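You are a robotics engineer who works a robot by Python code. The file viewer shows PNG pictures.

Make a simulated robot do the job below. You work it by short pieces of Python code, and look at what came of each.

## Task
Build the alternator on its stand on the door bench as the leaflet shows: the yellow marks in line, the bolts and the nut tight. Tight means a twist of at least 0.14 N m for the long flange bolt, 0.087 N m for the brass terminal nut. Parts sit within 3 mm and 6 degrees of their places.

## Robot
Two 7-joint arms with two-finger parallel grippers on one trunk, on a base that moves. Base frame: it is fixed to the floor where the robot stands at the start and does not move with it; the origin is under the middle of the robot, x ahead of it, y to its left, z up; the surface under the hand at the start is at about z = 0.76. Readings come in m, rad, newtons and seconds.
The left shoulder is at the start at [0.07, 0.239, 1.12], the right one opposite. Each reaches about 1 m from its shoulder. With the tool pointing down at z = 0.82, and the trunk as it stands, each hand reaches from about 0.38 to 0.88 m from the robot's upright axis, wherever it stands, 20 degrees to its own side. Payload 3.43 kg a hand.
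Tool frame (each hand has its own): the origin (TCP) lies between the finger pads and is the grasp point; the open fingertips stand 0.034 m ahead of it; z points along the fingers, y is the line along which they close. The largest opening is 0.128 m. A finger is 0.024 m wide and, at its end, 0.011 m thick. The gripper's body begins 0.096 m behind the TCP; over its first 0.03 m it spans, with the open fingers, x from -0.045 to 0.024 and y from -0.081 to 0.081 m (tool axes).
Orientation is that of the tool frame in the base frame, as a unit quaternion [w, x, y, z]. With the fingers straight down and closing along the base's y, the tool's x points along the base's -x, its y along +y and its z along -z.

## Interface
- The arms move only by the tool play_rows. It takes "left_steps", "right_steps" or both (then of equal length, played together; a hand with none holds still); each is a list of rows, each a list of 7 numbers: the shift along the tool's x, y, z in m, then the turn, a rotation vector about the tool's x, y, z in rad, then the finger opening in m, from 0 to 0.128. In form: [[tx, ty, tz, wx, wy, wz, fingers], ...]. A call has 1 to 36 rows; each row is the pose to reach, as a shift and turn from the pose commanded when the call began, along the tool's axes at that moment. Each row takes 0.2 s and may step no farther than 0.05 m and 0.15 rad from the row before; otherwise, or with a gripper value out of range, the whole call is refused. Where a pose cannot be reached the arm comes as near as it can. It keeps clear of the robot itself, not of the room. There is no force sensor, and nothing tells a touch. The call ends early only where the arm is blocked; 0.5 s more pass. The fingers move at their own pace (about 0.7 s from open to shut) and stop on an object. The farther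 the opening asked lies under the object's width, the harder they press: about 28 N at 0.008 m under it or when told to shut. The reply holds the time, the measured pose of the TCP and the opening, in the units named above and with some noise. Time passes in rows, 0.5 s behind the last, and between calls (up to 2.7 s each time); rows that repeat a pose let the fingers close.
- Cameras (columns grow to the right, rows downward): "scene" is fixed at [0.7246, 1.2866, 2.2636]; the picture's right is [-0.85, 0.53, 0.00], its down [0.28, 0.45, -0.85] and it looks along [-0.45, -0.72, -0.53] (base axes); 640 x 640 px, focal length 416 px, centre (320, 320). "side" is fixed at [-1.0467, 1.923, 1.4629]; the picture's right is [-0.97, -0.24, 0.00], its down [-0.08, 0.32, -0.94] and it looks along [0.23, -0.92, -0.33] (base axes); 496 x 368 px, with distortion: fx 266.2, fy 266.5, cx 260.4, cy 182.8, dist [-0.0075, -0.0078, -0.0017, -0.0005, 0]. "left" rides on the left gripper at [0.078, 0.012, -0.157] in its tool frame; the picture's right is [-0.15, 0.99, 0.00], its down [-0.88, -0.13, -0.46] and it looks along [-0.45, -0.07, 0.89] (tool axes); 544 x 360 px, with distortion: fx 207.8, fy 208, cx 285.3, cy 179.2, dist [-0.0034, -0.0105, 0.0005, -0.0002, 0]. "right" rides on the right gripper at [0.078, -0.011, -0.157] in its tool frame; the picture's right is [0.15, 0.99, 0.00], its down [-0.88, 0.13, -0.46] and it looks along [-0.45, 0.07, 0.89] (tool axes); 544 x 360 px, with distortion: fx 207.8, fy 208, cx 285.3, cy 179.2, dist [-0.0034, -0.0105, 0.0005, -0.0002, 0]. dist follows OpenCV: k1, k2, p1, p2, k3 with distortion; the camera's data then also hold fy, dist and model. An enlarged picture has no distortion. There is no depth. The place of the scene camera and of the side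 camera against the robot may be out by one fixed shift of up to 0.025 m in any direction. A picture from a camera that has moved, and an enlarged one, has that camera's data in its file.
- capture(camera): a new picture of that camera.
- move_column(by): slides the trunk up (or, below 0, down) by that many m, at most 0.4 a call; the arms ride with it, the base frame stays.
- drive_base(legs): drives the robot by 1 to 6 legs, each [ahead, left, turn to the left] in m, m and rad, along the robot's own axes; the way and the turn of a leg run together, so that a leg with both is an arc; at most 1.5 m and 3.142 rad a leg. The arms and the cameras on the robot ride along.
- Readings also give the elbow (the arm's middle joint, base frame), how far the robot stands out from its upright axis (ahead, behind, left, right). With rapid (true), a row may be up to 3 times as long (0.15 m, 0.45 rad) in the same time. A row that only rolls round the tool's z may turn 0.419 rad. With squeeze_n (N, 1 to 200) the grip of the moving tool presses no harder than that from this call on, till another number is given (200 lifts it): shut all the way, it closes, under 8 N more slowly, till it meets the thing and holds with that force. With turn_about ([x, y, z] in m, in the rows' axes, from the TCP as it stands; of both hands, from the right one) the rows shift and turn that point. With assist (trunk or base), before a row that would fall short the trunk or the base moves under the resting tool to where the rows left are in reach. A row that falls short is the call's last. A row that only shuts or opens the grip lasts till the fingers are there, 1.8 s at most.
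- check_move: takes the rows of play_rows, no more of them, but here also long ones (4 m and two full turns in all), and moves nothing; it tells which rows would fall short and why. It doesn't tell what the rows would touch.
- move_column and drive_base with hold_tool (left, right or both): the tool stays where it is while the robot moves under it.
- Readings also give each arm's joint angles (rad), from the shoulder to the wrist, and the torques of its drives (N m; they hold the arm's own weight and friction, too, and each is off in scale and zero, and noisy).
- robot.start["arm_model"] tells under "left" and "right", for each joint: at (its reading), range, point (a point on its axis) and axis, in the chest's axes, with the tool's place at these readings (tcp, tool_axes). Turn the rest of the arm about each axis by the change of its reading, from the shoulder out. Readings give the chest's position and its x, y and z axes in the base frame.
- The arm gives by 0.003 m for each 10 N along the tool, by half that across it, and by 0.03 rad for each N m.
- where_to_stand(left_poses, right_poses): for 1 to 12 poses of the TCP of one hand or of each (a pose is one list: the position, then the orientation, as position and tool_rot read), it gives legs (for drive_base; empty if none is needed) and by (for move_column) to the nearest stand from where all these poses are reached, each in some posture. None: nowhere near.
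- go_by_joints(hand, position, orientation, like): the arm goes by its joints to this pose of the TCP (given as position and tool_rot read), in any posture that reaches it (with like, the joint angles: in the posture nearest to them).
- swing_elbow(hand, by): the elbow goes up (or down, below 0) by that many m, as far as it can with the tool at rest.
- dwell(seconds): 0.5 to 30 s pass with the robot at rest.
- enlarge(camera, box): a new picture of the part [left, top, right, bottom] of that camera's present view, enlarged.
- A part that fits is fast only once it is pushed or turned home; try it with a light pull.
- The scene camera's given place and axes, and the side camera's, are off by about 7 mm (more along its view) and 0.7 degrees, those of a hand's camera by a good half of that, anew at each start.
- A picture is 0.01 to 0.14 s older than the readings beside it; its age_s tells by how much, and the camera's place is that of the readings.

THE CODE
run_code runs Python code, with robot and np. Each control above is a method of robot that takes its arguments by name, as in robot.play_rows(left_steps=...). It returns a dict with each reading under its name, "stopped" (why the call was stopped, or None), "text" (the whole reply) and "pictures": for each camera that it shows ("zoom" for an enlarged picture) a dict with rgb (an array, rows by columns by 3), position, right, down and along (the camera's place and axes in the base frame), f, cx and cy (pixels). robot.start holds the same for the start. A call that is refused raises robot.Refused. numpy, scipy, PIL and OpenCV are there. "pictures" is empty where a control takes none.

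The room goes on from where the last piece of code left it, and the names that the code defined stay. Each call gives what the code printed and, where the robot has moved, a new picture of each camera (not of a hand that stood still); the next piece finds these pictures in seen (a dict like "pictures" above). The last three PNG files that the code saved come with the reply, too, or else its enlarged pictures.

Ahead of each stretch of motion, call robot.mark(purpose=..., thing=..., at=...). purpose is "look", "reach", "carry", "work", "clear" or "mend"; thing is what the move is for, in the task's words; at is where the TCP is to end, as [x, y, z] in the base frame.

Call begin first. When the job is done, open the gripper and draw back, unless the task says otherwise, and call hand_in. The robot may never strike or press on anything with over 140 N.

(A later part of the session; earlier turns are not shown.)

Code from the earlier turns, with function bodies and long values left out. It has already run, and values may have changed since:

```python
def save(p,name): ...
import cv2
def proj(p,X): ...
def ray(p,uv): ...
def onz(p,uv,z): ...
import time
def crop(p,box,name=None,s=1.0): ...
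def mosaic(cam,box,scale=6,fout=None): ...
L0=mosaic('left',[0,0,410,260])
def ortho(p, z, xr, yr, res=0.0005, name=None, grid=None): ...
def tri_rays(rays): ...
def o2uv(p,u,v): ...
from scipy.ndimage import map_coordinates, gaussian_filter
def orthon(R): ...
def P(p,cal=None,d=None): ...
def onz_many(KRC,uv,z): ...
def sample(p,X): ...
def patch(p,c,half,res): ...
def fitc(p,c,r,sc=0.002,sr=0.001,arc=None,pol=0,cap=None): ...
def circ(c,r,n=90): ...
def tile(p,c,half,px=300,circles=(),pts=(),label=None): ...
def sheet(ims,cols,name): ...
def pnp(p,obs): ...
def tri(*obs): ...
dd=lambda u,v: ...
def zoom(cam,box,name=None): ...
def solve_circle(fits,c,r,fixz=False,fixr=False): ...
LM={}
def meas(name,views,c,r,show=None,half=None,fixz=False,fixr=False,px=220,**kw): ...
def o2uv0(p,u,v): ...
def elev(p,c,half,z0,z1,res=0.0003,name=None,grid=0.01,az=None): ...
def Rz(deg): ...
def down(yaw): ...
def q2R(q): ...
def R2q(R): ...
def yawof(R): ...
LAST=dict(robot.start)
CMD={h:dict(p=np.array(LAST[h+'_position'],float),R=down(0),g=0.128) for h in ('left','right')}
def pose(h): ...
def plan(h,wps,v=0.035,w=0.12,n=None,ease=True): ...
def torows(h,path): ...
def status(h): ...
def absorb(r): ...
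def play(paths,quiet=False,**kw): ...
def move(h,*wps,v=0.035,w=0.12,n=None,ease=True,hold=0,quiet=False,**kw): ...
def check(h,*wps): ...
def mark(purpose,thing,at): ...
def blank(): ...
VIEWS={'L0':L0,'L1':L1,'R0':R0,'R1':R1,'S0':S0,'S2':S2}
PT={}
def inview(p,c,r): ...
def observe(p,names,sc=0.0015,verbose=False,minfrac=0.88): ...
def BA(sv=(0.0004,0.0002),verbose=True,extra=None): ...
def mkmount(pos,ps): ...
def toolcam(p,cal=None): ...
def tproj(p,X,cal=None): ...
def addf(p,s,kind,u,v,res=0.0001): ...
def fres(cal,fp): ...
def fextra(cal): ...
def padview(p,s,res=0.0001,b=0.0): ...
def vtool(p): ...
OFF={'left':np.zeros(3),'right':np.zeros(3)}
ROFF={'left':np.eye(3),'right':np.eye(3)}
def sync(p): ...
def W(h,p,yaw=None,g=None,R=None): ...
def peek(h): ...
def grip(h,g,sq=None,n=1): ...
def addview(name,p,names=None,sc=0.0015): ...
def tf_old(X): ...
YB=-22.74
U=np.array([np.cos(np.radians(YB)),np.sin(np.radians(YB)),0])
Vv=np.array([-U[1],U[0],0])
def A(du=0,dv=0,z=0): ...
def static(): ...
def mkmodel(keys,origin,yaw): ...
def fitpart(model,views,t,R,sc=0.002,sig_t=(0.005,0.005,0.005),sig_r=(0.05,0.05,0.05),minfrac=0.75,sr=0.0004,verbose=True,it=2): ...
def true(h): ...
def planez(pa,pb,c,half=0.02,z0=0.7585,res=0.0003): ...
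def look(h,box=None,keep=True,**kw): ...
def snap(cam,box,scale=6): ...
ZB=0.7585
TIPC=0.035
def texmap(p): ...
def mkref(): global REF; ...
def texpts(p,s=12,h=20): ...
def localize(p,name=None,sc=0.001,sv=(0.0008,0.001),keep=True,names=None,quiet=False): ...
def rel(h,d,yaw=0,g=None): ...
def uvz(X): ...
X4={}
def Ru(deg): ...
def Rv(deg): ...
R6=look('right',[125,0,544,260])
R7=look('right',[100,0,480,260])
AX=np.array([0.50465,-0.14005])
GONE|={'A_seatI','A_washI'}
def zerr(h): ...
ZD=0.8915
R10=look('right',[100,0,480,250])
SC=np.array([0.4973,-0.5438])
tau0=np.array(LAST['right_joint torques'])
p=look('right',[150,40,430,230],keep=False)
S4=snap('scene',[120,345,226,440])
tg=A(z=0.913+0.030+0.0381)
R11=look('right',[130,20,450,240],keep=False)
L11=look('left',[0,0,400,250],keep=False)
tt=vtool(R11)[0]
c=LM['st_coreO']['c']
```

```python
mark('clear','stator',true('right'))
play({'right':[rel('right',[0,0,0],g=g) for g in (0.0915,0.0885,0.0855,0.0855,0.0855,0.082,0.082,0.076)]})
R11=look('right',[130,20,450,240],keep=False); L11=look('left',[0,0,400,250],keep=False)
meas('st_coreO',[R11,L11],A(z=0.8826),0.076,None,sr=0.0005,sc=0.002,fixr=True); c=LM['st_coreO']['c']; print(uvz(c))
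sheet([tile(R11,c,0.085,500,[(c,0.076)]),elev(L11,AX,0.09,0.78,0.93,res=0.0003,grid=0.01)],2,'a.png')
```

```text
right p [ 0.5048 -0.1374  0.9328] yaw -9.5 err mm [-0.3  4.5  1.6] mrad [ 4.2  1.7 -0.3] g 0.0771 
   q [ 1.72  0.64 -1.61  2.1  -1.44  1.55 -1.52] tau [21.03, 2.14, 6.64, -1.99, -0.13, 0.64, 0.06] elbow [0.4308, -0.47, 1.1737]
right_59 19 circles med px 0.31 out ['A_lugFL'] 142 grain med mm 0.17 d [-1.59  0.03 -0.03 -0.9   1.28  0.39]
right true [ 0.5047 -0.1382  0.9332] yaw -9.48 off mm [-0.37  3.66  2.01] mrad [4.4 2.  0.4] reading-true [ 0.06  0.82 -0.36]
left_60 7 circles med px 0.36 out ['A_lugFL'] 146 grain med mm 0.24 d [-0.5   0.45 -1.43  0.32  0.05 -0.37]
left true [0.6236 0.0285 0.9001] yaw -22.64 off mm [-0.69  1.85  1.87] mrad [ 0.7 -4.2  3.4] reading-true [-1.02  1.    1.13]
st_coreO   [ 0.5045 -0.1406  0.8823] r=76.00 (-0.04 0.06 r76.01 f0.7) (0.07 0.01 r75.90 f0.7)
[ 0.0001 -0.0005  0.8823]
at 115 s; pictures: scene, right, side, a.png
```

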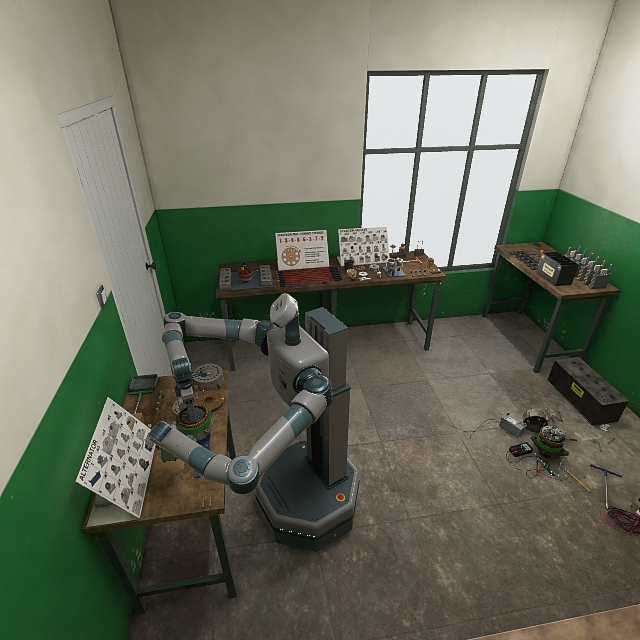

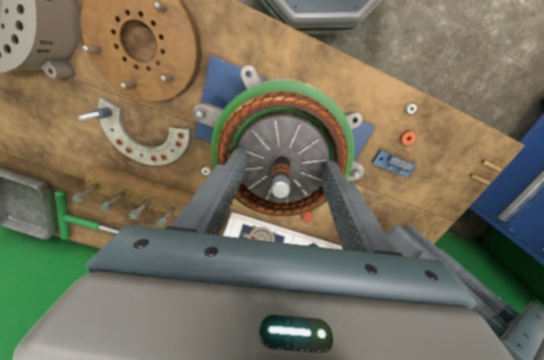

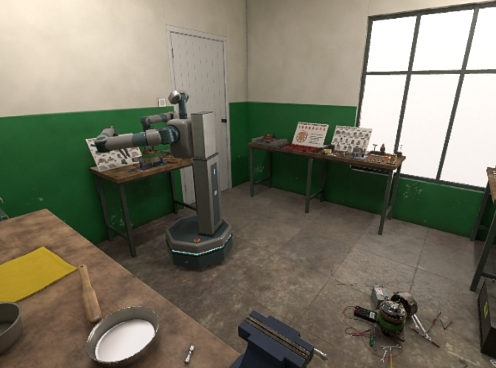

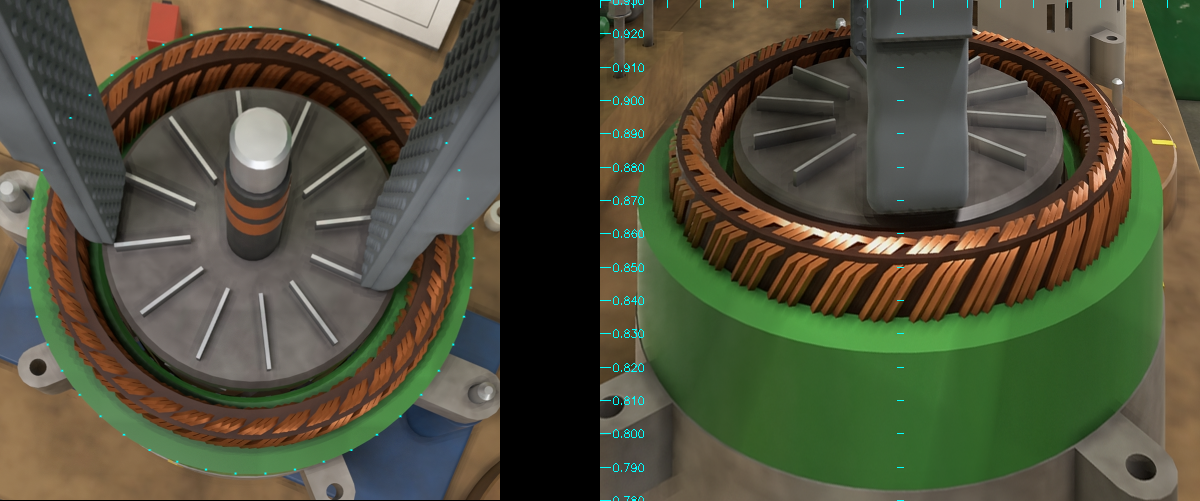

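```python
pc=np.mean([PT['ph%d'%i]['c'] for i in range(12)],0); print(pc,PT['plateI']['c'])
an=[((np.degrees(np.arctan2(*(PT['ph%d'%i]['c']-pc)[[1,0]]))-30*i-YB+180)%360-180) for i in range(12)]; rr=[np.linalg.norm((PT['ph%d'%i]['c']-pc)[:2]) for i in range(12)]
print(np.round(an,2),np.mean(rr)); YP=YB+np.mean(an); RH=np.mean(rr)
def pol(r,az,z=0): return np.array([r*np.cos(np.radians(az)),r*np.sin(np.radians(az)),z])
PM={'h%d'%i:(pol(RH,30*i),0.003) for i in range(12)}; PM['I']=(np.zeros(3),0.0237); PM['O']=(np.zeros(3),0.0718)
for k in ('stud1','stud2','stud3','stud4','stud5'):
    d=Rz(-YP)@(X4[k]-pc); print(k,np.round(np.hypot(d[0],d[1]),4),np.round(np.degrees(np.arctan2(d[1],d[0])),1),np.round(d[2],4))
s3,s4=X4['stud3'],X4['stud4']; mid=(s3+s4)/2; dv=s4-s3; YG=np.degrees(np.arctan2(-dv[0],dv[1])); print(mid,YG,np.linalg.norm(dv[:2]))
OFF['right']=np.array([-0.0005,0.0013,0.0013])
mark('clear','stator',A(z=1.0))
pa=plan('right',[W('right',A(z=0.99),g=0.078),W('right',A(-0.03,-0.06,1.0),-2,0.09),W('right',[mid[0]+0.005,mid[1]+0.015,0.93],YG-3,0.12),W('right',[mid[0],mid[1],0.855],YG,0.122)],v=0.035)
play({'right':pa[:4]},quiet=True) if False else None
mark('reach','brown stud plate',[mid[0],mid[1],0.816])
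play({'right':pa})
R12=look('right',[100,0,480,250]); L11=look('left',[0,0,400,250],keep=False)
t,R=fitpart(PM,[R12,R6,L0],pc,Rz(YP),sc=0.001)
meas('st_coreO',[L11],A(z=0.8823),0.076,None,sr=0.0005,sc=0.002,fixr=True)
st=[t+R@pol(0.0535,a,h) for a,h in ((60,0.024),(0,0.024),(-60,0.024),(150,0.018),(-150,0.018))]
sheet([tile(R12,t,0.085,700,[(t,0.0718)],pts=[np.array(st),np.array(st)*[1,1,0]+[0,0,t[2]]])],1,'a.png')
```

```text
[ 0.3823 -0.3222  0.7796] [ 0.3823 -0.3223  0.7794]
[-0.01  0.05 -0.03  0.   -0.04 -0.06  0.03  0.11 -0.11  0.09  0.   -0.11] 0.0309446753367451
stud1 0.0536 59.9 0.023
stud2 0.0537 -0.7 0.023
stud3 0.0538 -60.2 0.0234
stud4 0.0533 150.4 0.0169
stud5 0.0538 -149.4 0.0167
[ 0.3693 -0.3278  0.7997] 22.280403342748833 0.10333835087402123
right p [ 0.3685 -0.3274  0.8545] yaw 22.1 err mm [-1.3  1.7  0.8] mrad [ 0.   0.  -2.3] g 0.1212 
   q [ 1.56  1.26 -1.65  2.52 -1.65  1.52 -2.26] tau [10.99, 2.4, 5.28, -0.34, -0.21, -0.04, 0.11] elbow [0.2332, -0.6349, 1.1101]
right_61 10 circles med px 0.39 out [] 16 grain med mm 0.13 d [-0.52 -0.17  0.11 -0.18 -0.39  0.6 ]
right true [ 0.3692 -0.3285  0.8551] yaw 22.21 off mm [-0.59  0.68  1.45] mrad [-0.2  1.9 -1.3] reading-true [-0.69  1.06 -0.65]
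left_62 8 circles med px 0.44 out ['A_lugFL', 'A_lugBL'] 158 grain med mm 0.27 d [-2.09  1.59 -0.48  0.39  0.33  0.67]
left true [0.6235 0.0275 0.9004] yaw -22.64 off mm [-0.85  0.82  2.16] mrad [ 2.1 -5.   3.5] reading-true [-0.87 -0.48  0.64]
part t [ 0.3823 -0.3222  0.7796] rel axis (u,v) mm [ -42.43 -215.31] yaw -22.78 tilt(z axis xy) mrad [1.6 0.7] sd [0.02 0.02 0.05 2.42 2.66 0.8 ]
   [('r', 'h0', 0.2), ('r', 'h1', 0.1), ('r', 'h2', 0.1), ('r', 'h3', 0.2), ('r', 'h4', 0.3), ('r', 'h9', 0.1), ('r', 'h10', 0.1), ('r', 'h11', 0.1), ('r', 'I', 0.2), ('r', 'h0', 0.1), ('r', 'h1', 0.2), ('r', 'h2', 0.1), ('r', 'h3', 0.1), ('r', 'h4', 0.1), ('r', 'h5', 0.1), ('r', 'h6', 0.1), ('r', 'h7', 0.2), ('r', 'h8', 0.3), ('r', 'h9', 0.3), ('r', 'h10', 0.1), ('r', 'h11', 0.2), ('r', 'I', 0.4), ('r', 'O', 2.1), ('l', 'h0', 0.2), ('l', 'h1', 0.1), ('l', 'h2', 0.1), ('l', 'h3', 0.1), ('l', 'h4', 0.0), ('l', 'h5', 0.2), ('l', 'h6', 0.3), ('l', 'h7', 0.3), ('l', 'h8', 0.2), ('l', 'h9', 0.1), ('l', 'h10', 0.2), ('l', 'h11', 0.3), ('l', 'I', 0.2), ('l', 'O', 2.8)]
st_coreO   [ 0.5044 -0.1408  0.8823] r=76.00 (-0.00 -0.00 r76.00 f0.6)
at 118 s; pictures: scene, right, side, a.png
```

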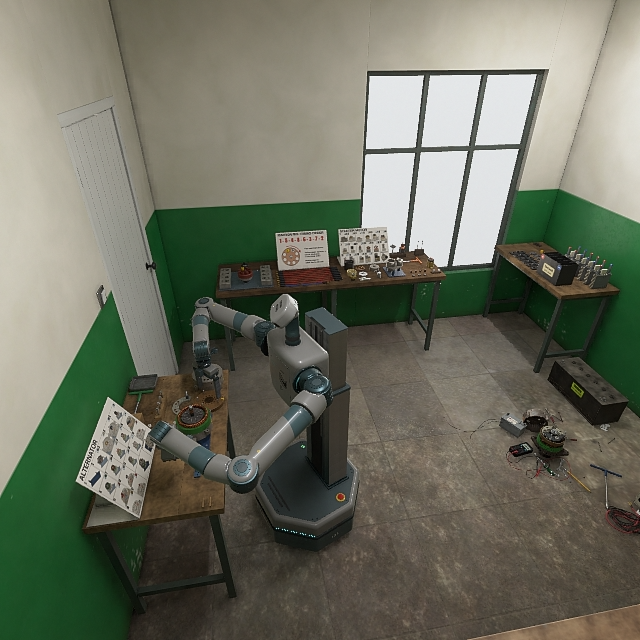

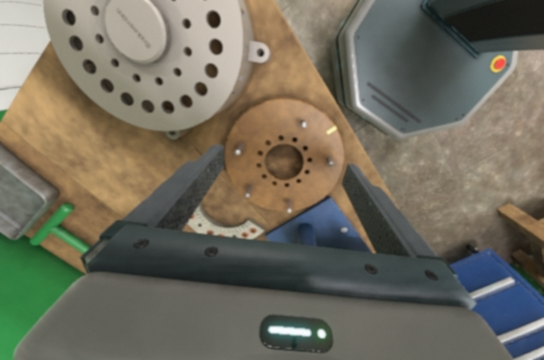

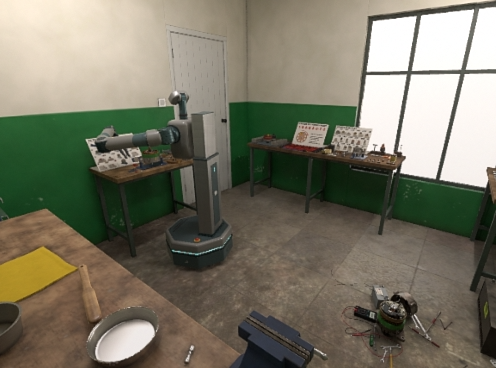

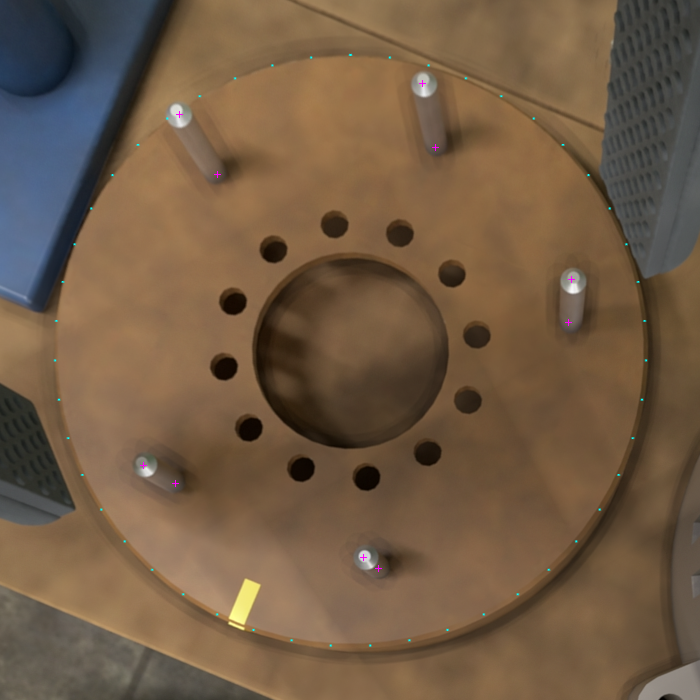

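```python
PLT,PLR=t.copy(),R.copy(); sync(R12)
mid=PLT+Rz(YP)@(pol(0.0537,-60)+pol(0.0537,150))/2
move('right',W('right',[mid[0],mid[1],0.7796+0.002+TIPC],YP+45,0.117),v=0.014,quiet=True)
grip('right',0.0,sq=22)
GONE|={'ph%d'%i for i in range(12)}|{'plateI'}
p=look('right',[130,20,450,240],keep=False); t,R=fitpart(PM,[p],PLT,PLR,sc=0.0015,sig_t=(0.003,0.003,0.0003),sig_r=(0.003,0.003,0.05),verbose=False); ih=t-vtool(p)[0]; print(ih,np.degrees(np.arctan2(R[1,0],R[0,0])))
if 0.104<LAST['right_gripper_width']<0.110:
    c=true('right'); SX=np.array([0.5045,-0.1405]); tg=np.r_[SX,0.927]-ih
    mark('carry','brown stud plate',tg)
    move('right',W('right',[c[0],c[1],0.87]),W('right',[c[0]+0.02,c[1]+0.025,0.975]),W('right',[tg[0]-0.04,tg[1]-0.06,1.027]),W('right',[tg[0]-0.002,tg[1]-0.003,1.018]),W('right',[tg[0],tg[1],0.995]),W('right',tg),v=0.028)
    R13=look('right',[100,0,480,250],keep=False); L11=look('left',[0,0,400,250],keep=False)
    t,R=fitpart({k:m for k,m in PM.items() if k!='O'},[R13,L11],true('right')+ih,Rz(YP),sc=0.002)
    sheet([tile(R13,t,0.095,600,[(t,0.0718)]),elev(L11,AX,0.09,0.80,0.98,res=0.0003,grid=0.01)],2,'a.png')
```

```text
right true [ 0.3692 -0.3285  0.8551] yaw 22.21 off mm [-0.59  0.68  1.45] mrad [-0.2  1.9 -1.3] reading-true [-0.69  1.06 -0.65]
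right opening 0.1084 t 120.1
right_63 0 circles med px 0.00 out [] 15 grain med mm 0.15 d [-0.18  0.53 -0.66 -0.5   0.51 -0.02]
right true [ 0.37   -0.3271  0.8166] yaw 22.24 off mm [-0.06  1.06  1.47] mrad [ 1.3  2.6 -0.3] reading-true [-0.26  0.5   0.28]
[ 0.0121  0.0054 -0.037 ] -22.889797070525603
right p [ 0.4905 -0.1446  0.9636] yaw 22.1 err mm [-2.   2.3  1.1] mrad [ 1.6  2.3 -1.8] g 0.1084 
   q [ 1.76  0.66 -1.56  2.13 -1.38  1.59 -2.05] tau [21.51, 0.49, 7.66, -2.51, -0.14, -0.11, 0.18] elbow [0.4232, -0.4756, 1.1869]
right_64 11 circles med px 0.39 out ['A_lugFR'] 101 grain med mm 0.16 d [-0.52  0.67 -0.27 -0.49  0.2   1.  ]
right true [ 0.4916 -0.1453  0.9639] yaw 22.22 off mm [-0.87  1.61  1.38] mrad [ 0.5  3.5 -0.6] reading-true [-1.09  0.74 -0.28]
left_65 9 circles med px 0.39 out ['A_lugFL'] 84 grain med mm 0.20 d [-0.92  0.19 -0.98  1.78 -1.43 -0.37]
left true [0.6237 0.0281 0.9001] yaw -22.64 off mm [-0.59  1.41  1.93] mrad [ 1.  -4.   3.2] reading-true [-1.42 -0.47  1.27]
part t [ 0.5039 -0.1398  0.9262] rel axis (u,v) mm [-0.73 -0.07] yaw -22.86 tilt(z axis xy) mrad [0.4 0.3] sd [0.02 0.03 0.02 1.09 1.04 0.72]
   [('r', 'h0', 0.5), ('r', 'h1', 0.6), ('r', 'h2', 0.6), ('r', 'h3', 0.4), ('r', 'h4', 0.6), ('r', 'h5', 0.7), ('r', 'h6', 0.5), ('r', 'h7', 0.3), ('r', 'h8', 0.2), ('r', 'h9', 0.4), ('r', 'h10', 0.5), ('r', 'h11', 0.6), ('r', 'I', 0.2), ('l', 'h0', 0.6), ('l', 'h1', 0.6), ('l', 'h2', 0.5), ('l', 'h3', 0.4), ('l', 'h4', 0.4), ('l', 'h5', 0.4), ('l', 'h6', 0.3), ('l', 'h7', 0.2), ('l', 'h8', 0.3), ('l', 'h10', 0.7), ('l', 'h11', 0.3)]
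at 125 s; pictures: scene, right, side, a.png
```

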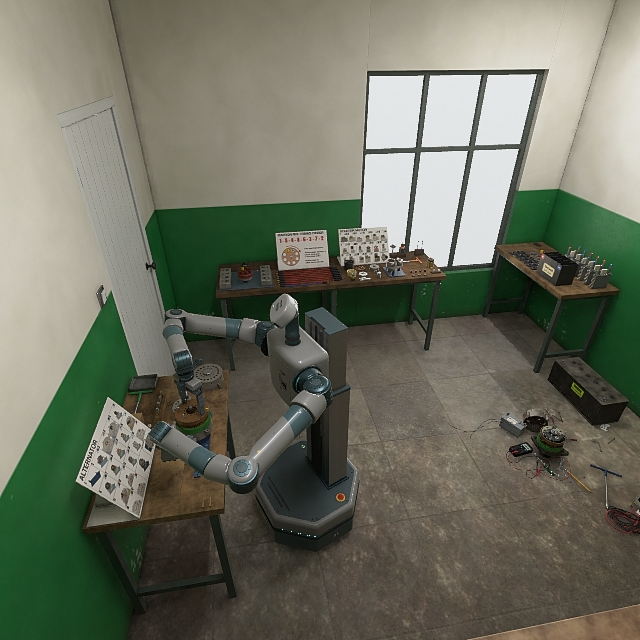

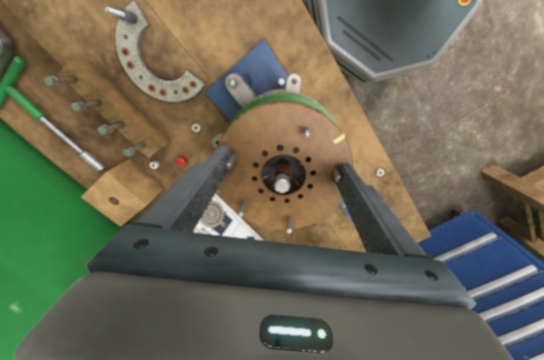

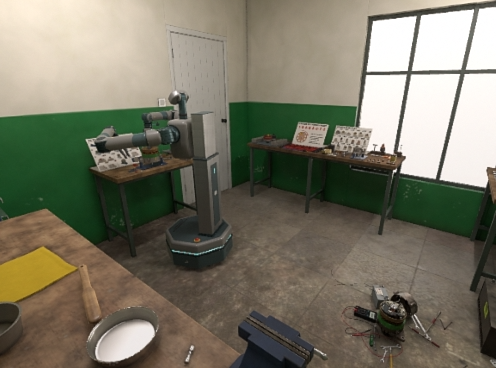

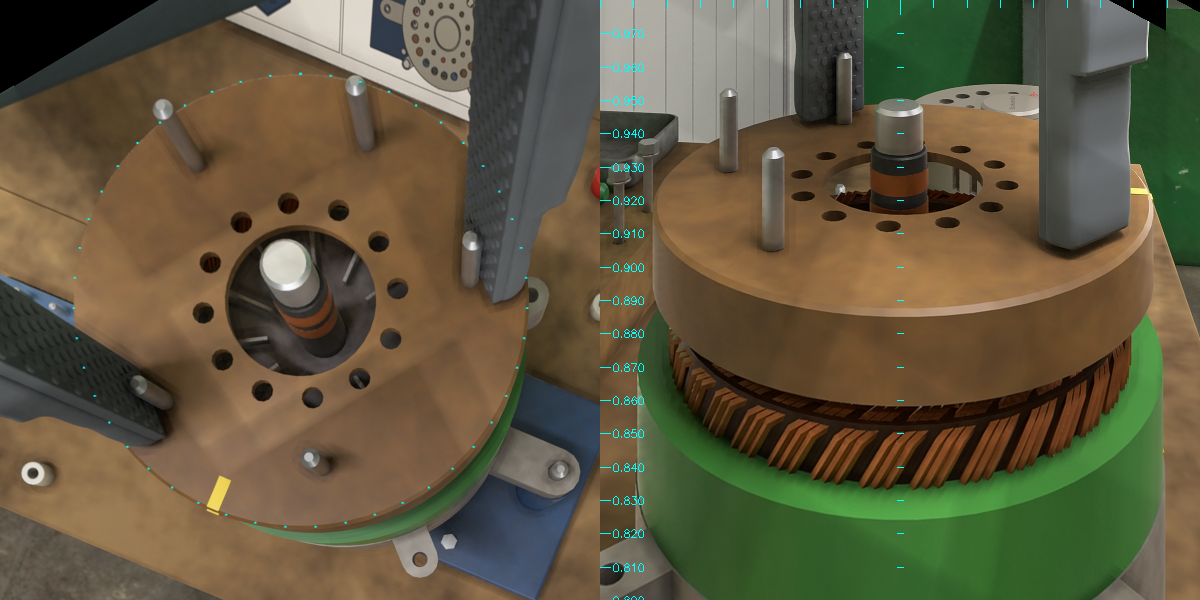

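```python
PMh={k:m for k,m in PM.items() if k!='O'}
d=np.r_[SX,0.8823+0.0211]-t
mark('carry','brown stud plate',true('right')+d)
move('right',rel('right',[d[0],d[1],-0.006],0.1),rel('right',d+[0,0,-0.0015],0.1),v=0.004)
def both(box=[130,20,450,240]):
    global Rv_,Lv_
    Rv_=look('right',box,keep=False); Lv_=look('left',[0,0,400,250],keep=False); return [Rv_,Lv_]
_fitpart=fitpart
def fitpart(*a,**k):
    import io,contextlib
    b=io.StringIO()
    with contextlib.redirect_stdout(b): out=_fitpart(*a,**k)
    L=b.getvalue().split('\n')
    if len(L)>1:
        ob=eval(L[1]); print(L[0]); print('    ',{c:(sum(o[0]==c for o in ob),max([o[2] for o in ob if o[0]==c])) for c in set(o[0] for o in ob)})
    return out
t,R=fitpart(PMh,both(),t+d,Rz(YP),sc=0.002)
sheet([elev(Lv_,AX,0.09,0.80,0.96,res=0.0003,grid=0.01)],1,'a.png')
```

```text
right p [ 0.4925 -0.1451  0.9414] yaw 22.1 err mm [-0.5  2.5  3.2] mrad [ 1.6  2.4 -3.6] g 0.1084 
   q [ 1.72  0.66 -1.58  2.14 -1.43  1.57 -2.05] tau [20.47, 0.37, 6.7, -2.38, 0.08, 0.12, 0.11] elbow [0.4234, -0.4756, 1.1744]
right_66 11 circles med px 0.19 out [] 93 grain med mm 0.17 d [ 0.03 -0.04 -0.34 -0.54  1.36  0.69]
right true [ 0.4928 -0.1466  0.941 ] yaw 22.21 off mm [-0.17  1.01  2.82] mrad [-0.6  4.5 -2.6] reading-true [-0.34  1.51  0.42]
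left_67 8 circles med px 0.42 out ['A_lugFL'] 82 grain med mm 0.17 d [-1.16  0.5  -0.55  2.   -1.38 -0.18]
left true [0.6238 0.0281 0.9001] yaw -22.63 off mm [-0.52  1.44  1.92] mrad [ 0.8 -3.7  3.4] reading-true [-1.49 -0.5   1.48]
part t [ 0.5052 -0.1412  0.9034] rel axis (u,v) mm [ 0.96 -0.85] yaw -22.89 tilt(z axis xy) mrad [-0.3  0. ] sd [0.02 0.03 0.03 1.23 1.21 0.78]
     {'l': (12, 0.7), 'r': (12, 1.0)}
at 127 s; pictures: scene, right, side, a.png
```

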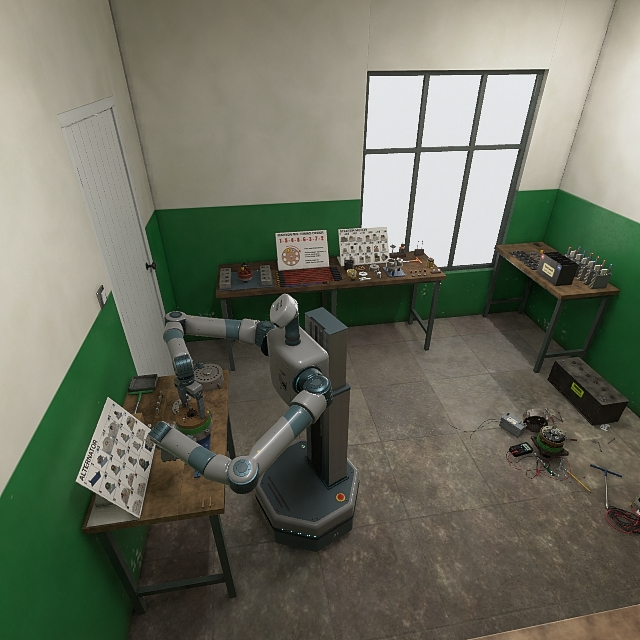

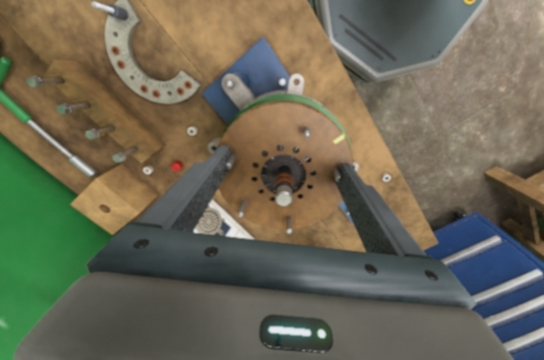

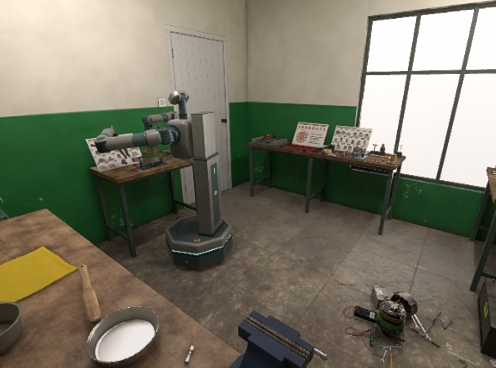

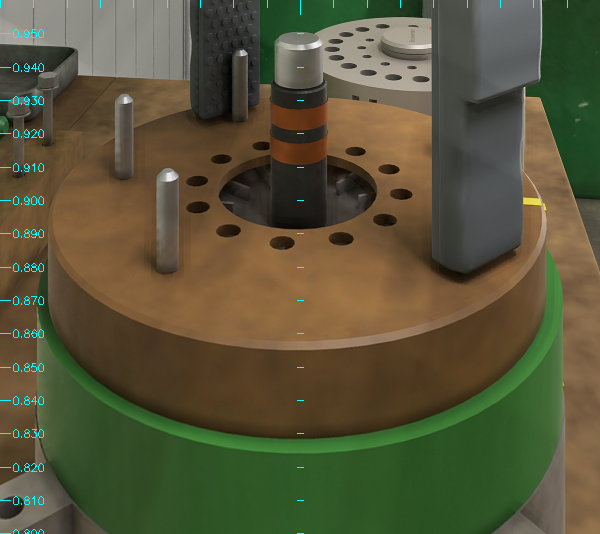

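```python
mark('carry','brown stud plate',true('right')+[-0.0006,0.001,0])
move('right',rel('right',[-0.0008,0.0009,0.0014],0.1),n=2,quiet=True)
t,R=fitpart(PMh,both(),t,Rz(YP),sc=0.002)
mark('clear','brown stud plate',true('right'))
grip('right',0.120,n=1)
t,R=fitpart(PMh,both(),t,Rz(YP),sc=0.002)
```

```text
right_68 11 circles med px 0.25 out ['A_lugBR'] 92 grain med mm 0.15 d [-0.35 -0.12  1.35  0.49  1.29 -0.42]
right true [ 0.4921 -0.146   0.9409] yaw 22.20 off mm [-0.12  0.76  1.39] mrad [ 0.4  3.5 -4.4] reading-true [-1.29  0.56  0.86]
left_69 8 circles med px 0.39 out ['A_lugFL'] 75 grain med mm 0.19 d [-0.85  0.15 -0.99  1.78 -1.4  -0.33]
left true [0.6238 0.0281 0.9   ] yaw -22.63 off mm [-0.54  1.39  1.81] mrad [ 1.1 -4.   3.3] reading-true [-1.37 -0.45  1.29]
part t [ 0.5044 -0.1405  0.9034] rel axis (u,v) mm [-0.05 -0.51] yaw -22.89 tilt(z axis xy) mrad [-0.2  0.1] sd [0.02 0.03 0.03 1.36 1.2  0.8 ]
     {'l': (11, 0.5), 'r': (11, 0.6)}
right opening 0.1196 t 127.7
right_70 11 circles med px 0.26 out [] 78 grain med mm 0.17 d [-0.3  -0.05  1.41  0.61  1.14 -0.42]
right true [ 0.492  -0.1456  0.941 ] yaw 22.21 off mm [-0.17  1.16  1.46] mrad [ 0.7  4.5 -4.2] reading-true [-1.14  0.56  0.79]
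left_71 7 circles med px 0.49 out ['A_lugFL'] 81 grain med mm 0.19 d [-1.06  0.51 -0.66  1.89 -1.36 -0.2 ]
left true [0.6237 0.0281 0.9001] yaw -22.64 off mm [-0.57  1.44  1.9 ] mrad [ 0.7 -3.7  3.2] reading-true [-1.45 -0.5   1.4 ]
part t [ 0.5042 -0.1403  0.9033] rel axis (u,v) mm [-0.31 -0.37] yaw -22.88 tilt(z axis xy) mrad [ 0.3 -0. ] sd [0.02 0.03 0.03 1.37 1.23 0.83]
     {'l': (11, 0.7), 'r': (11, 0.9)}
at 128 s; pictures: scene, right, side, a.png
```

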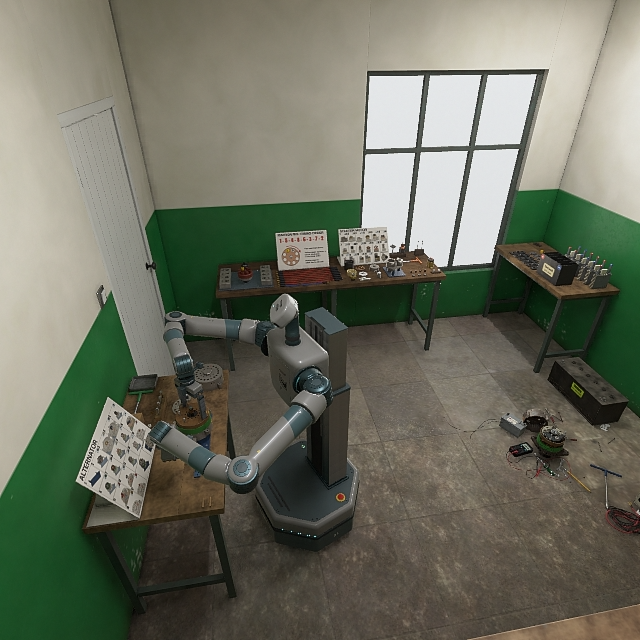

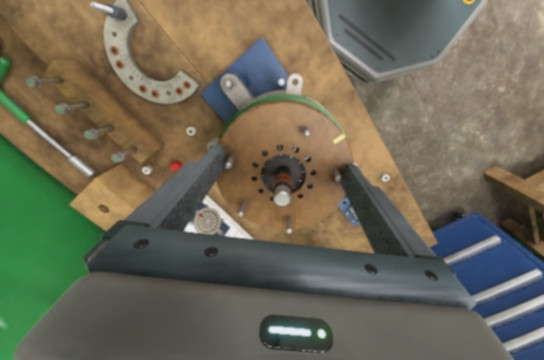

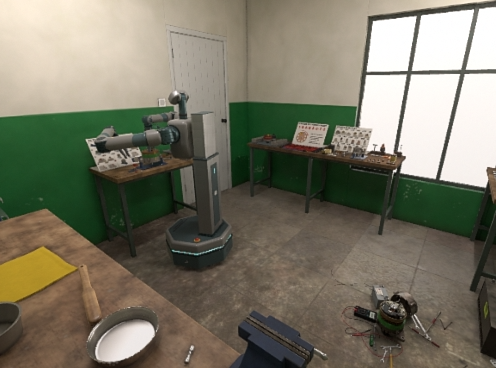

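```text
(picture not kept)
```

```python
PLT,PLR=t.copy(),R.copy(); YPL=np.degrees(np.arctan2(R[1,0],R[0,0])); ZP=0.9033
def pinoff(p,c,r,z0,z1,s=0.002,res=0.00004):
    C=P(p)[2]; d=np.array([c[0]-C[0],c[1]-C[1],0.]); d/=np.linalg.norm(d); e=np.array([d[1],-d[0],0])
    t=np.arange(-r-s-0.001,r+s+0.001,res); z=np.linspace(z0,z1,40); T,Zg=np.meshgrid(t,z)
    im=np.sqrt(np.maximum(sample(p,np.stack([c[0]+T*e[0],c[1]+T*e[1],Zg],-1)),1))
    foot=np.linalg.norm(np.r_[c[:2],z0]-C)/p['f']
    im=gaussian_filter(im,(1,0.6*foot/res,0)); g=np.median(np.linalg.norm(np.gradient(im,axis=1),axis=-1),0)
    best=None
    for rr in np.arange(r-0.0003,r+0.0003,res/2):
        o=np.arange(-s,s,res/2); v=np.sqrt(np.interp(o-rr,t,g)*np.interp(o+rr,t,g)); i=v.argmax()
        if best is None or v[i]>best[0]: best=(v[i],o[i],rr)
    return e,best[1],best[2],best[0]/np.median(g)
def fitpin(views,c,r,z0,z1,s=0.0015,quiet=False):
    o=[pinoff(p,c,r,z0,z1,s) for p in views]; Am=np.array([x[0][:2] for x in o]); b=np.array([x[1] for x in o])
    x=np.linalg.solve(Am.T@Am+0.003*np.eye(2),Am.T@b)
    if not quiet: print('pin d mm',np.round(x*1e3,2),[(round(a[1]*1e3,2),'r%.2f'%(a[2]*1e3),round(float(a[3]),1)) for a in o])
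    return np.array(c[:2])+x
STUD={}
for a in (60,0,-60,150,-150):
    c=PLT+PLR@pol(0.0537,a); STUD[a]=c
    if a in (60,0,-150): fitpin([Rv_,Lv_],c,0.0027,ZP+0.005,ZP+0.012)
def bortho(p,z,ur,vr,res=0.0004,g=0.02):
    Vg,Ug=np.meshgrid(np.arange(vr[1],vr[0],-res),np.arange(ur[1],ur[0],-res))
    im=np.clip(sample(p,A(z=z)+Ug[...,None]*U+Vg[...,None]*Vv),0,255).astype(np.uint8)
    for uu in np.arange(np.ceil(ur[0]/g)*g,ur[1],g): y=int(round((ur[1]-uu)/res)); cv2.line(im,(0,y),(10,y),(0,255,255)); cv2.putText(im,'%.2f'%uu,(12,y+4),0,0.36,(0,255,255))
    for vv in np.arange(np.ceil(vr[0]/g)*g,vr[1],g): x=int(round((vr[1]-vv)/res)); cv2.line(im,(x,0),(x,10),(0,255,255)); cv2.putText(im,'%.2f'%vv,(x-18,22),0,0.33,(0,255,255))
    return im
for k in ('sp1O','sp2O','sp3O','nutI','smallbearI','orangeI'): print(k,uvz(PT[k]['c']))
for k in ('b1','b2','b3','b4','cap','rect_post'): print(k,uvz(X4[k]))
sheet([bortho(R7,ZB,(0.08,0.32),(-0.28,0.0)),bortho(R7,0.799,(0.08,0.32),(-0.28,0.0)),elev(Lv_,STUD[60],0.015,0.895,0.935,res=0.00008,grid=0.005)],3,'a.png')
```

```text
pin d mm [0.28 0.32] [(np.float64(-0.12), 'r2.76', 6.5), (np.float64(-0.24), 'r2.84', 16.4)]
pin d mm [ 0.36 -0.03] [(np.float64(0.1), 'r2.78', 5.1), (np.float64(-0.36), 'r2.84', 12.9)]
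pin d mm [1.11 0.23] [(np.float64(0.74), 'r2.54', 1.7), (np.float64(-0.92), 'r2.40', 13.6)]
sp1O [-0.1035  0.1651  0.7677]
sp2O [ 0.113  -0.0998  0.7675]
sp3O [ 0.2286 -0.0994  0.7676]
nutI [ 0.2342 -0.1877  0.7654]
smallbearI [0.1198 0.0254 0.769 ]
orangeI [-0.0643  0.1897  0.766 ]
b1 [ 0.1843 -0.1306  0.8391]
b2 [ 0.184  -0.1704  0.8401]
b3 [ 0.1843 -0.2103  0.8396]
b4 [ 0.1839 -0.2501  0.8398]
cap [ 0.1808 -0.0738  0.7705]
rect_post [ 0.0691 -0.2591  0.8167]
at 128 s; pictures: none, as the robot has not moved
```

```python
import os
print(os.getcwd(), os.path.getmtime('a.png'), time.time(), os.path.getsize('a.png'))
sheet([bortho(R7,ZB,(0.08,0.32),(-0.28,0.0)),bortho(R7,0.799,(0.08,0.32),(-0.28,0.0)),elev(Lv_,STUD[60],0.015,0.895,0.935,res=0.00008,grid=0.005)],3,'b.png')
```

```text
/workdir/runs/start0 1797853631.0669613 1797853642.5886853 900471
at 128 s; pictures: none, as the robot has not moved
```

View /workdir/runs/start0/b.png

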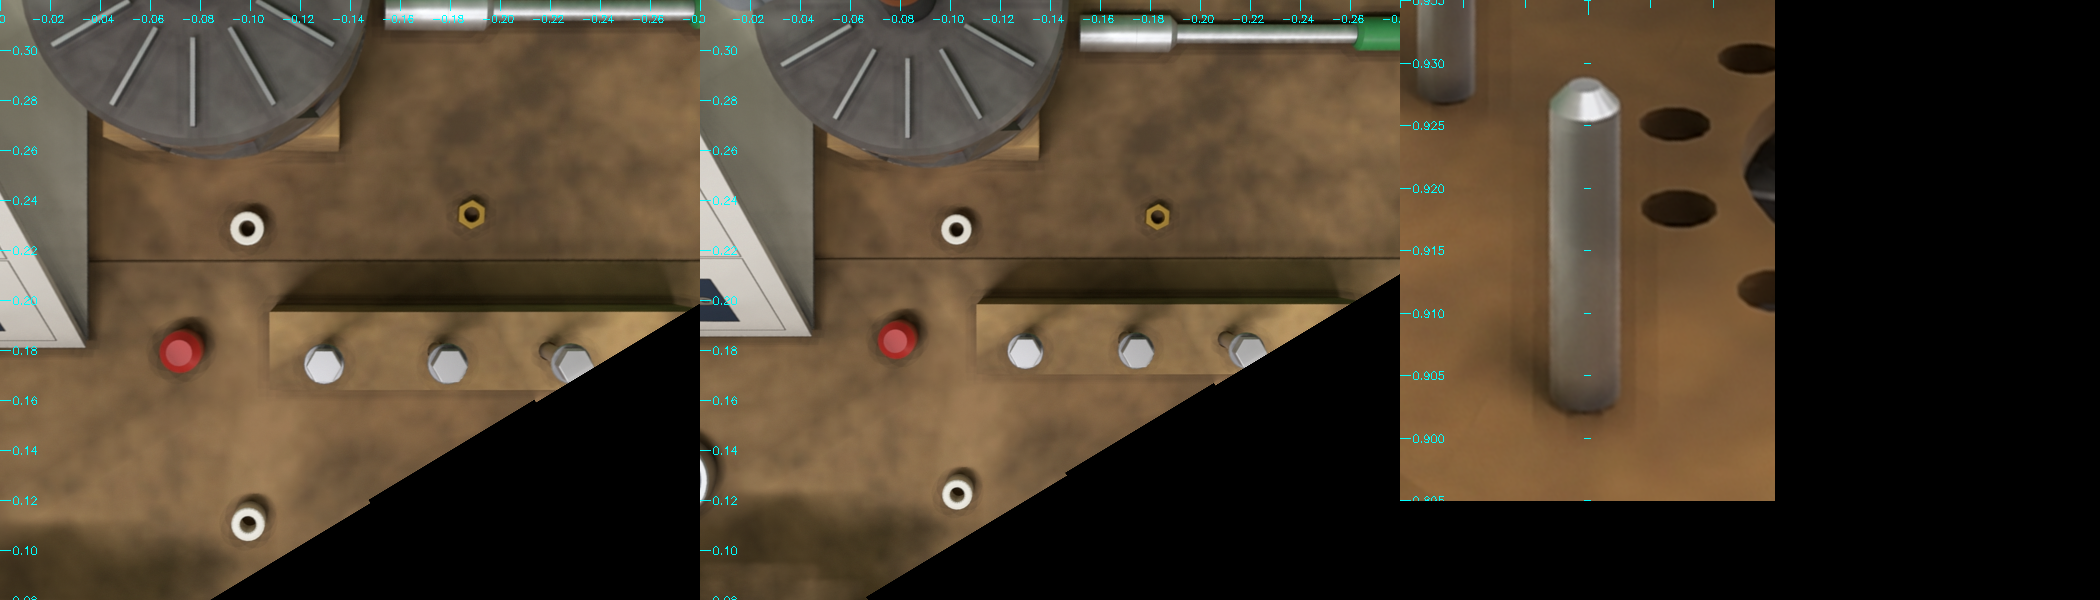

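```python
for a in (60,0,-60): STUD[a]=PLT+PLR@pol(0.054,a)
for i in range(12): PT['B_h%d'%i]=dict(c=PLT+PLR@PM['h%d'%i][0],r=0.003)
for p in (Rv_,Lv_): VIEWS[p['name']]=p; observe(p,static()+['B_h%d'%i for i in range(12)],sc=0.001)
OFFN={'left':np.array([-0.0008,0.0006,0.0018]),'right':np.array([-0.0005,0.0011,0.0014])}
def nominal(h): OFF[h]=OFFN[h].copy()
SM={'I':(np.zeros(3),PT['sp2I']['r']),'O':(np.zeros(3),PT['sp2O']['r'])}; print(SM)
NEAR=[170,60,410,220]
def inhand(h,model,t0,box=NEAR,sz=0.0003,**k):
    p=look(h,box,keep=False); t,R=fitpart(model,[p],t0,np.eye(3),sig_r=(1e-3,)*3,sig_t=(0.003,0.003,sz),minfrac=0.5,**k)
    tt,Rt=vtool(p); ih=Rt.T@(t-tt); print('in hand (tool) mm',np.round(ih*1e3,2)); return ih,p
nominal('right'); s=PT['sp2O']['c'].copy(); c=true('right'); Y2=-28
tg=np.array([s[0],s[1],ZB+0.001+TIPC])
mark('reach','white spacer',tg)
move('right',W('right',[c[0],c[1],0.985],g=0.118),W('right',A(0.04,-0.045,1.0),5,0.07),W('right',[s[0]-0.004,s[1]+0.006,0.965],-22,0.03),W('right',[s[0],s[1],0.87],Y2,0.026),W('right',tg+[0,0,0.012]),W('right',tg),v=0.035)
ih,p=inhand('right',SM,s)
sheet([tile(p,s,0.035,400,[(s,0.0066)])],1,'a.png')
```

```text
{'I': (array([0., 0., 0.]), np.float64(0.00309729644601449)), 'O': (array([0., 0., 0.]), np.float64(0.006684482284431802))}
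right p [ 0.5693 -0.2761  0.7938] yaw -28.1 err mm [-1.5  0.8  0.7] mrad [-1.9  0.5 -2.2] g 0.0264 
   q [ 1.53  0.86 -1.74  1.9  -1.67  1.39 -1.6 ] tau [20.9, 2.19, 7.63, -0.18, -0.15, -0.13, 0.13] elbow [0.3736, -0.5454, 1.1004]
right_72 5 circles med px 0.24 out ['A_lugBR'] 4 grain med mm 0.20 d [-0.92  0.56 -0.35  0.92  0.34 -0.18]
right true [ 0.57   -0.2756  0.7943] yaw -28.20 off mm [-0.78  1.25  1.24] mrad [-3.6  2.3 -3.4] reading-true [-0.71 -0.47 -0.54]
part t [ 0.5703 -0.2758  0.7675] rel axis (u,v) mm [113.05 -99.78] yaw 0.00 tilt(z axis xy) mrad [0. 0.] sd [0.14 0.08 0.3  1.   1.   1.  ]
     {'r': (2, 0.1)}
in hand (tool) mm [-0.37  0.14 26.8 ]
at 131 s; pictures: scene, right, side, a.png
```

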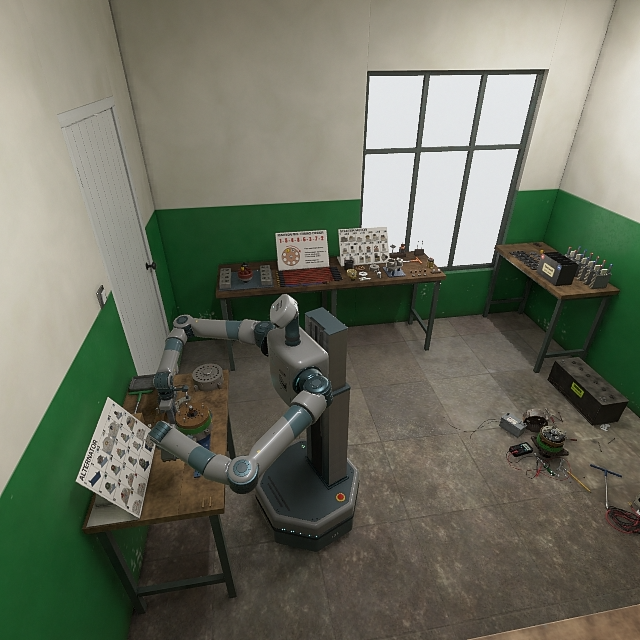

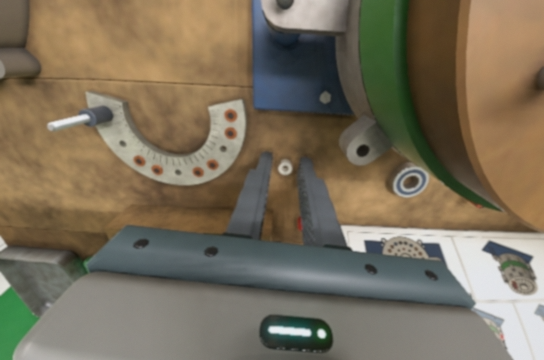

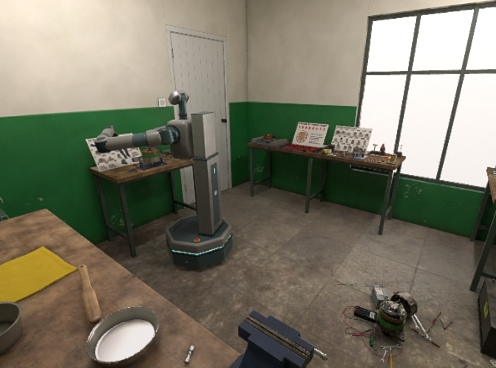

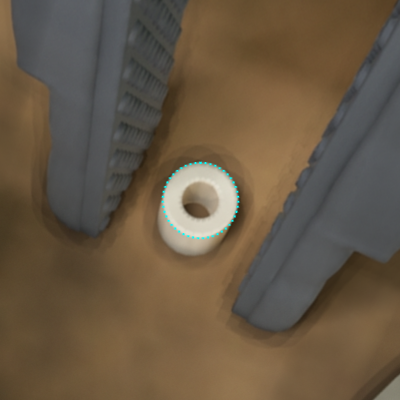

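```python
grip('right',0.0,sq=15); GONE|={'sp2O','sp2I'}
ih,p=inhand('right',SM,s)
def tcp_for(h,X,ih,R=None): return np.array(X)-(ROFF[h]@CMD[h]['R'] if R is None else R)@ih
def held(h,views,model,ih,**k):
    p=[v for v in views if v['cam']==h][0]; tt,Rt=vtool(p)
    t,R=fitpart(model,views,tt+Rt@ih,np.eye(3),sig_r=(1e-3,)*3,sig_t=(0.003,0.003,0.0005),minfrac=0.45,sc=0.0012,**k); print('in hand (tool) mm',np.round(Rt.T@(t-tt)*1e3,2)); return t
if 0.010<LAST['right_gripper_width']<0.0135:
    c=true('right'); st=STUD[-60]; tg=tcp_for('right',[st[0],st[1],ZP+0.0245+0.005+0.009],ih)
    mark('carry','white spacer',tg)
    move('right',W('right',[c[0],c[1],0.88]),W('right',[c[0]-0.012,c[1]+0.016,0.965]),W('right',tg+[0.006,-0.008,0.012]),W('right',tg),v=0.03)
    vs=both(); t=held('right',vs,SM,ih)
    print(fitpin([Lv_],st,0.0028,ZP+0.005,ZP+0.018),st); print('spacer - stud',np.round((t-st)*1e3,2))
    sheet([tile(Rv_,t,0.025,400,[(t,0.0066),(t-[0,0,0.009],0.0066),(st+[0,0,0.023],0.0028)]),elev(Lv_,st,0.02,0.90,0.96,res=0.00012,grid=0.005)],2,'a.png')
```

```text
right opening 0.0119 t 132.7
right_73 3 circles med px 0.41 out [] 4 grain med mm 0.20 d [-0.64  0.51 -0.39  0.95  0.04 -0.08]
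right true [ 0.5703 -0.2754  0.7944] yaw -28.11 off mm [-0.46  1.45  1.31] mrad [ 0.8  6.3 -1.9] reading-true [-0.72 -0.57 -0.61]
part t [ 0.5706 -0.2755  0.7675] rel axis (u,v) mm [113.12 -99.41] yaw 0.00 tilt(z axis xy) mrad [0. 0.] sd [0.14 0.08 0.3  1.   1.   1.  ]
     {'r': (2, 0.2)}
in hand (tool) mm [-0.38  0.14 26.88]
right p [ 0.51   -0.191   0.9695] yaw -28.1 err mm [-1.1  4.3  2.1] mrad [ 0.5  1.9 -2.2] g 0.0117 
   q [ 1.79  0.76 -1.6   2.09 -1.37  1.6  -1.32] tau [20.38, -0.08, 7.59, -2.05, -0.22, -0.11, 0.09] elbow [0.393, -0.5127, 1.1927]
right_74 23 circles med px 0.47 out [] 135 grain med mm 0.18 d [-0.37  1.39  1.13  0.45  0.48  0.62]
right true [ 0.5107 -0.1932  0.9694] yaw -28.11 off mm [-0.42  2.13  2.  ] mrad [ 2.6  3.1 -2. ] reading-true [-0.72  2.15  0.14]
left_75 18 circles med px 0.32 out ['A_lugFL'] 78 grain med mm 0.19 d [-1.01  0.31 -0.86  1.77 -1.43 -0.14]
left true [0.6237 0.0278 0.9   ] yaw -22.64 off mm [-0.56  1.09  1.83] mrad [ 1.2 -3.8  3.1] reading-true [-1.45 -0.45  1.37]
part t [ 0.5109 -0.1931  0.9426] rel axis (u,v) mm [ 26.25 -46.48] yaw 0.00 tilt(z axis xy) mrad [0. 0.] sd [0.06 0.06 0.08 1.   1.   1.  ]
     {'l': (2, 3.2), 'r': (2, 0.2)}
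in hand (tool) mm [-0.22  0.14 26.76]
pin d mm [ 0.04 -0.01] [(np.float64(-0.04), 'r2.86', 6.4)]
[ 0.5109 -0.1939] [ 0.5109 -0.1939  0.9033]
spacer - stud [-0.02  0.79 39.29]
at 135 s; pictures: scene, right, side, a.png
```

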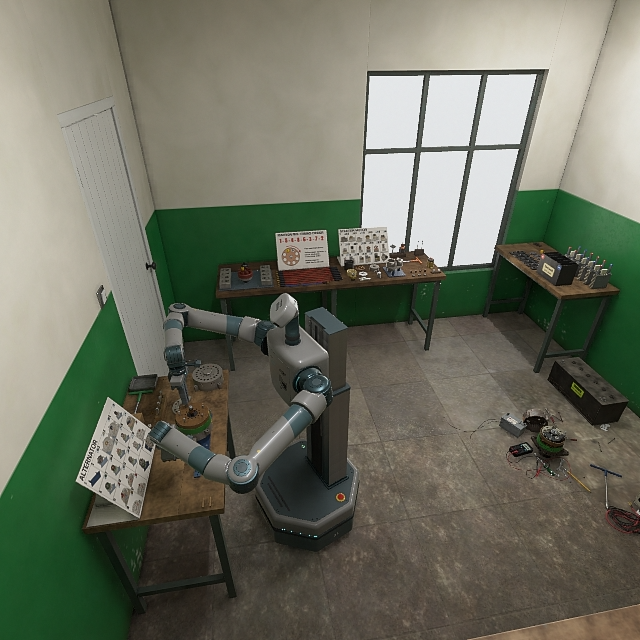

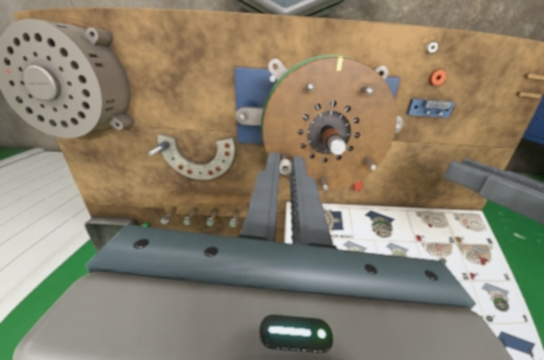

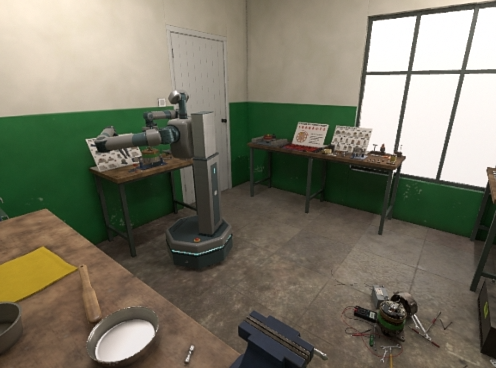

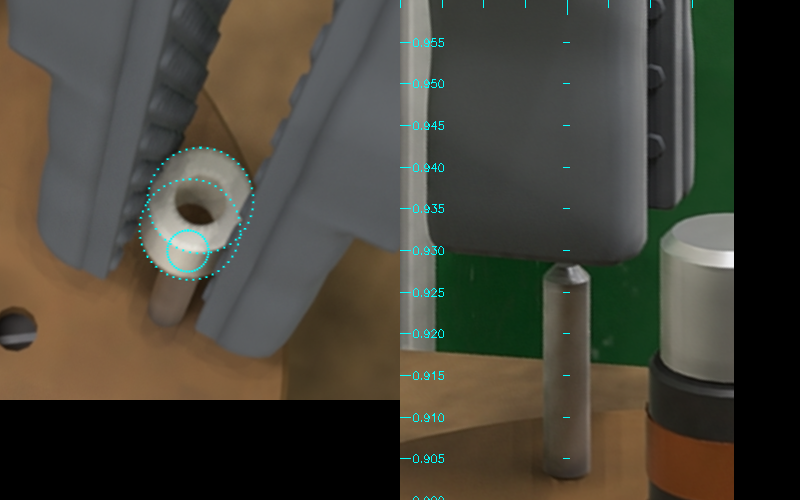

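```python
def insert(h,dxy,lead,first,total,yaw=0,v=0.005,lim=0.0025):
    z0=OFF[h][2]
    move(h,rel(h,[dxy[0],dxy[1],-lead],yaw),rel(h,[dxy[0],dxy[1],-first],yaw),v=v*0.7,quiet=True)
    e=zerr(h)-z0; print('stage 1 lag mm %.1f'%(e*1e3))
    if e>lim: return False
    if total>first:
        move(h,rel(h,[0,0,-(total-first)]),v=v,quiet=True); print('stage 2 lag mm %.1f'%((zerr(h)-z0)*1e3))
    return True
tt,Rt=vtool(Rv_); t=tt+Rt@ih; d=st-t; print(d)
mark('carry','white spacer',true('right')+d+[0,0,0.009])
if insert('right',d,0.004,0.012,t[2]-0.009-ZP+0.0003):
    p=look('right',NEAR,keep=False); t=held('right',[p],SM,ih)
    mark('clear','white spacer',true('right')); grip('right',0.024)
    p=look('right',NEAR,keep=False); t,_=fitpart(SM,[p],st+[0,0,0.009],np.eye(3),sig_r=(1e-3,)*3,sig_t=(0.0003,0.0003,0.003),minfrac=0.4)
    sheet([tile(p,t,0.025,400,[(t,0.0066)])],1,'a.png')
```

```text
[-0.0001 -0.0007 -0.0392]
stage 1 lag mm 0.5
stage 2 lag mm -0.2
right_76 13 circles med px 0.62 out [] 38 grain med mm 0.20 d [-1.91  0.29  0.12  1.63 -0.3   0.74]
right true [ 0.5104 -0.1939  0.9389] yaw -28.14 off mm [-0.59  2.08  2.03] mrad [ 0.3  2.3 -2.5] reading-true [ 0.08 -1.27 -0.21]
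part t [ 0.5107 -0.194   0.912 ] rel axis (u,v) mm [ 26.45 -47.36] yaw 0.00 tilt(z axis xy) mrad [0. 0.] sd [0.22 0.1  0.5  1.   1.   1.  ]
     {'r': (2, 0.2)}
in hand (tool) mm [-0.35  0.14 26.89]
right opening 0.0237 t 138.6
right_77 14 circles med px 0.69 out [] 36 grain med mm 0.18 d [-1.65  0.41  0.16  1.72 -0.34  0.75]
right true [ 0.5106 -0.1938  0.9389] yaw -28.14 off mm [-0.44  2.22  2.  ] mrad [-0.   2.6 -2.5] reading-true [ 0.12 -1.41 -0.18]
part t [ 0.5108 -0.194   0.9117] rel axis (u,v) mm [ 26.57 -47.36] yaw 0.00 tilt(z axis xy) mrad [0. 0.] sd [0.27 0.12 0.65 1.   1.   1.  ]
     {'r': (2, 0.2)}
at 139 s; pictures: scene, right, side, a.png
```

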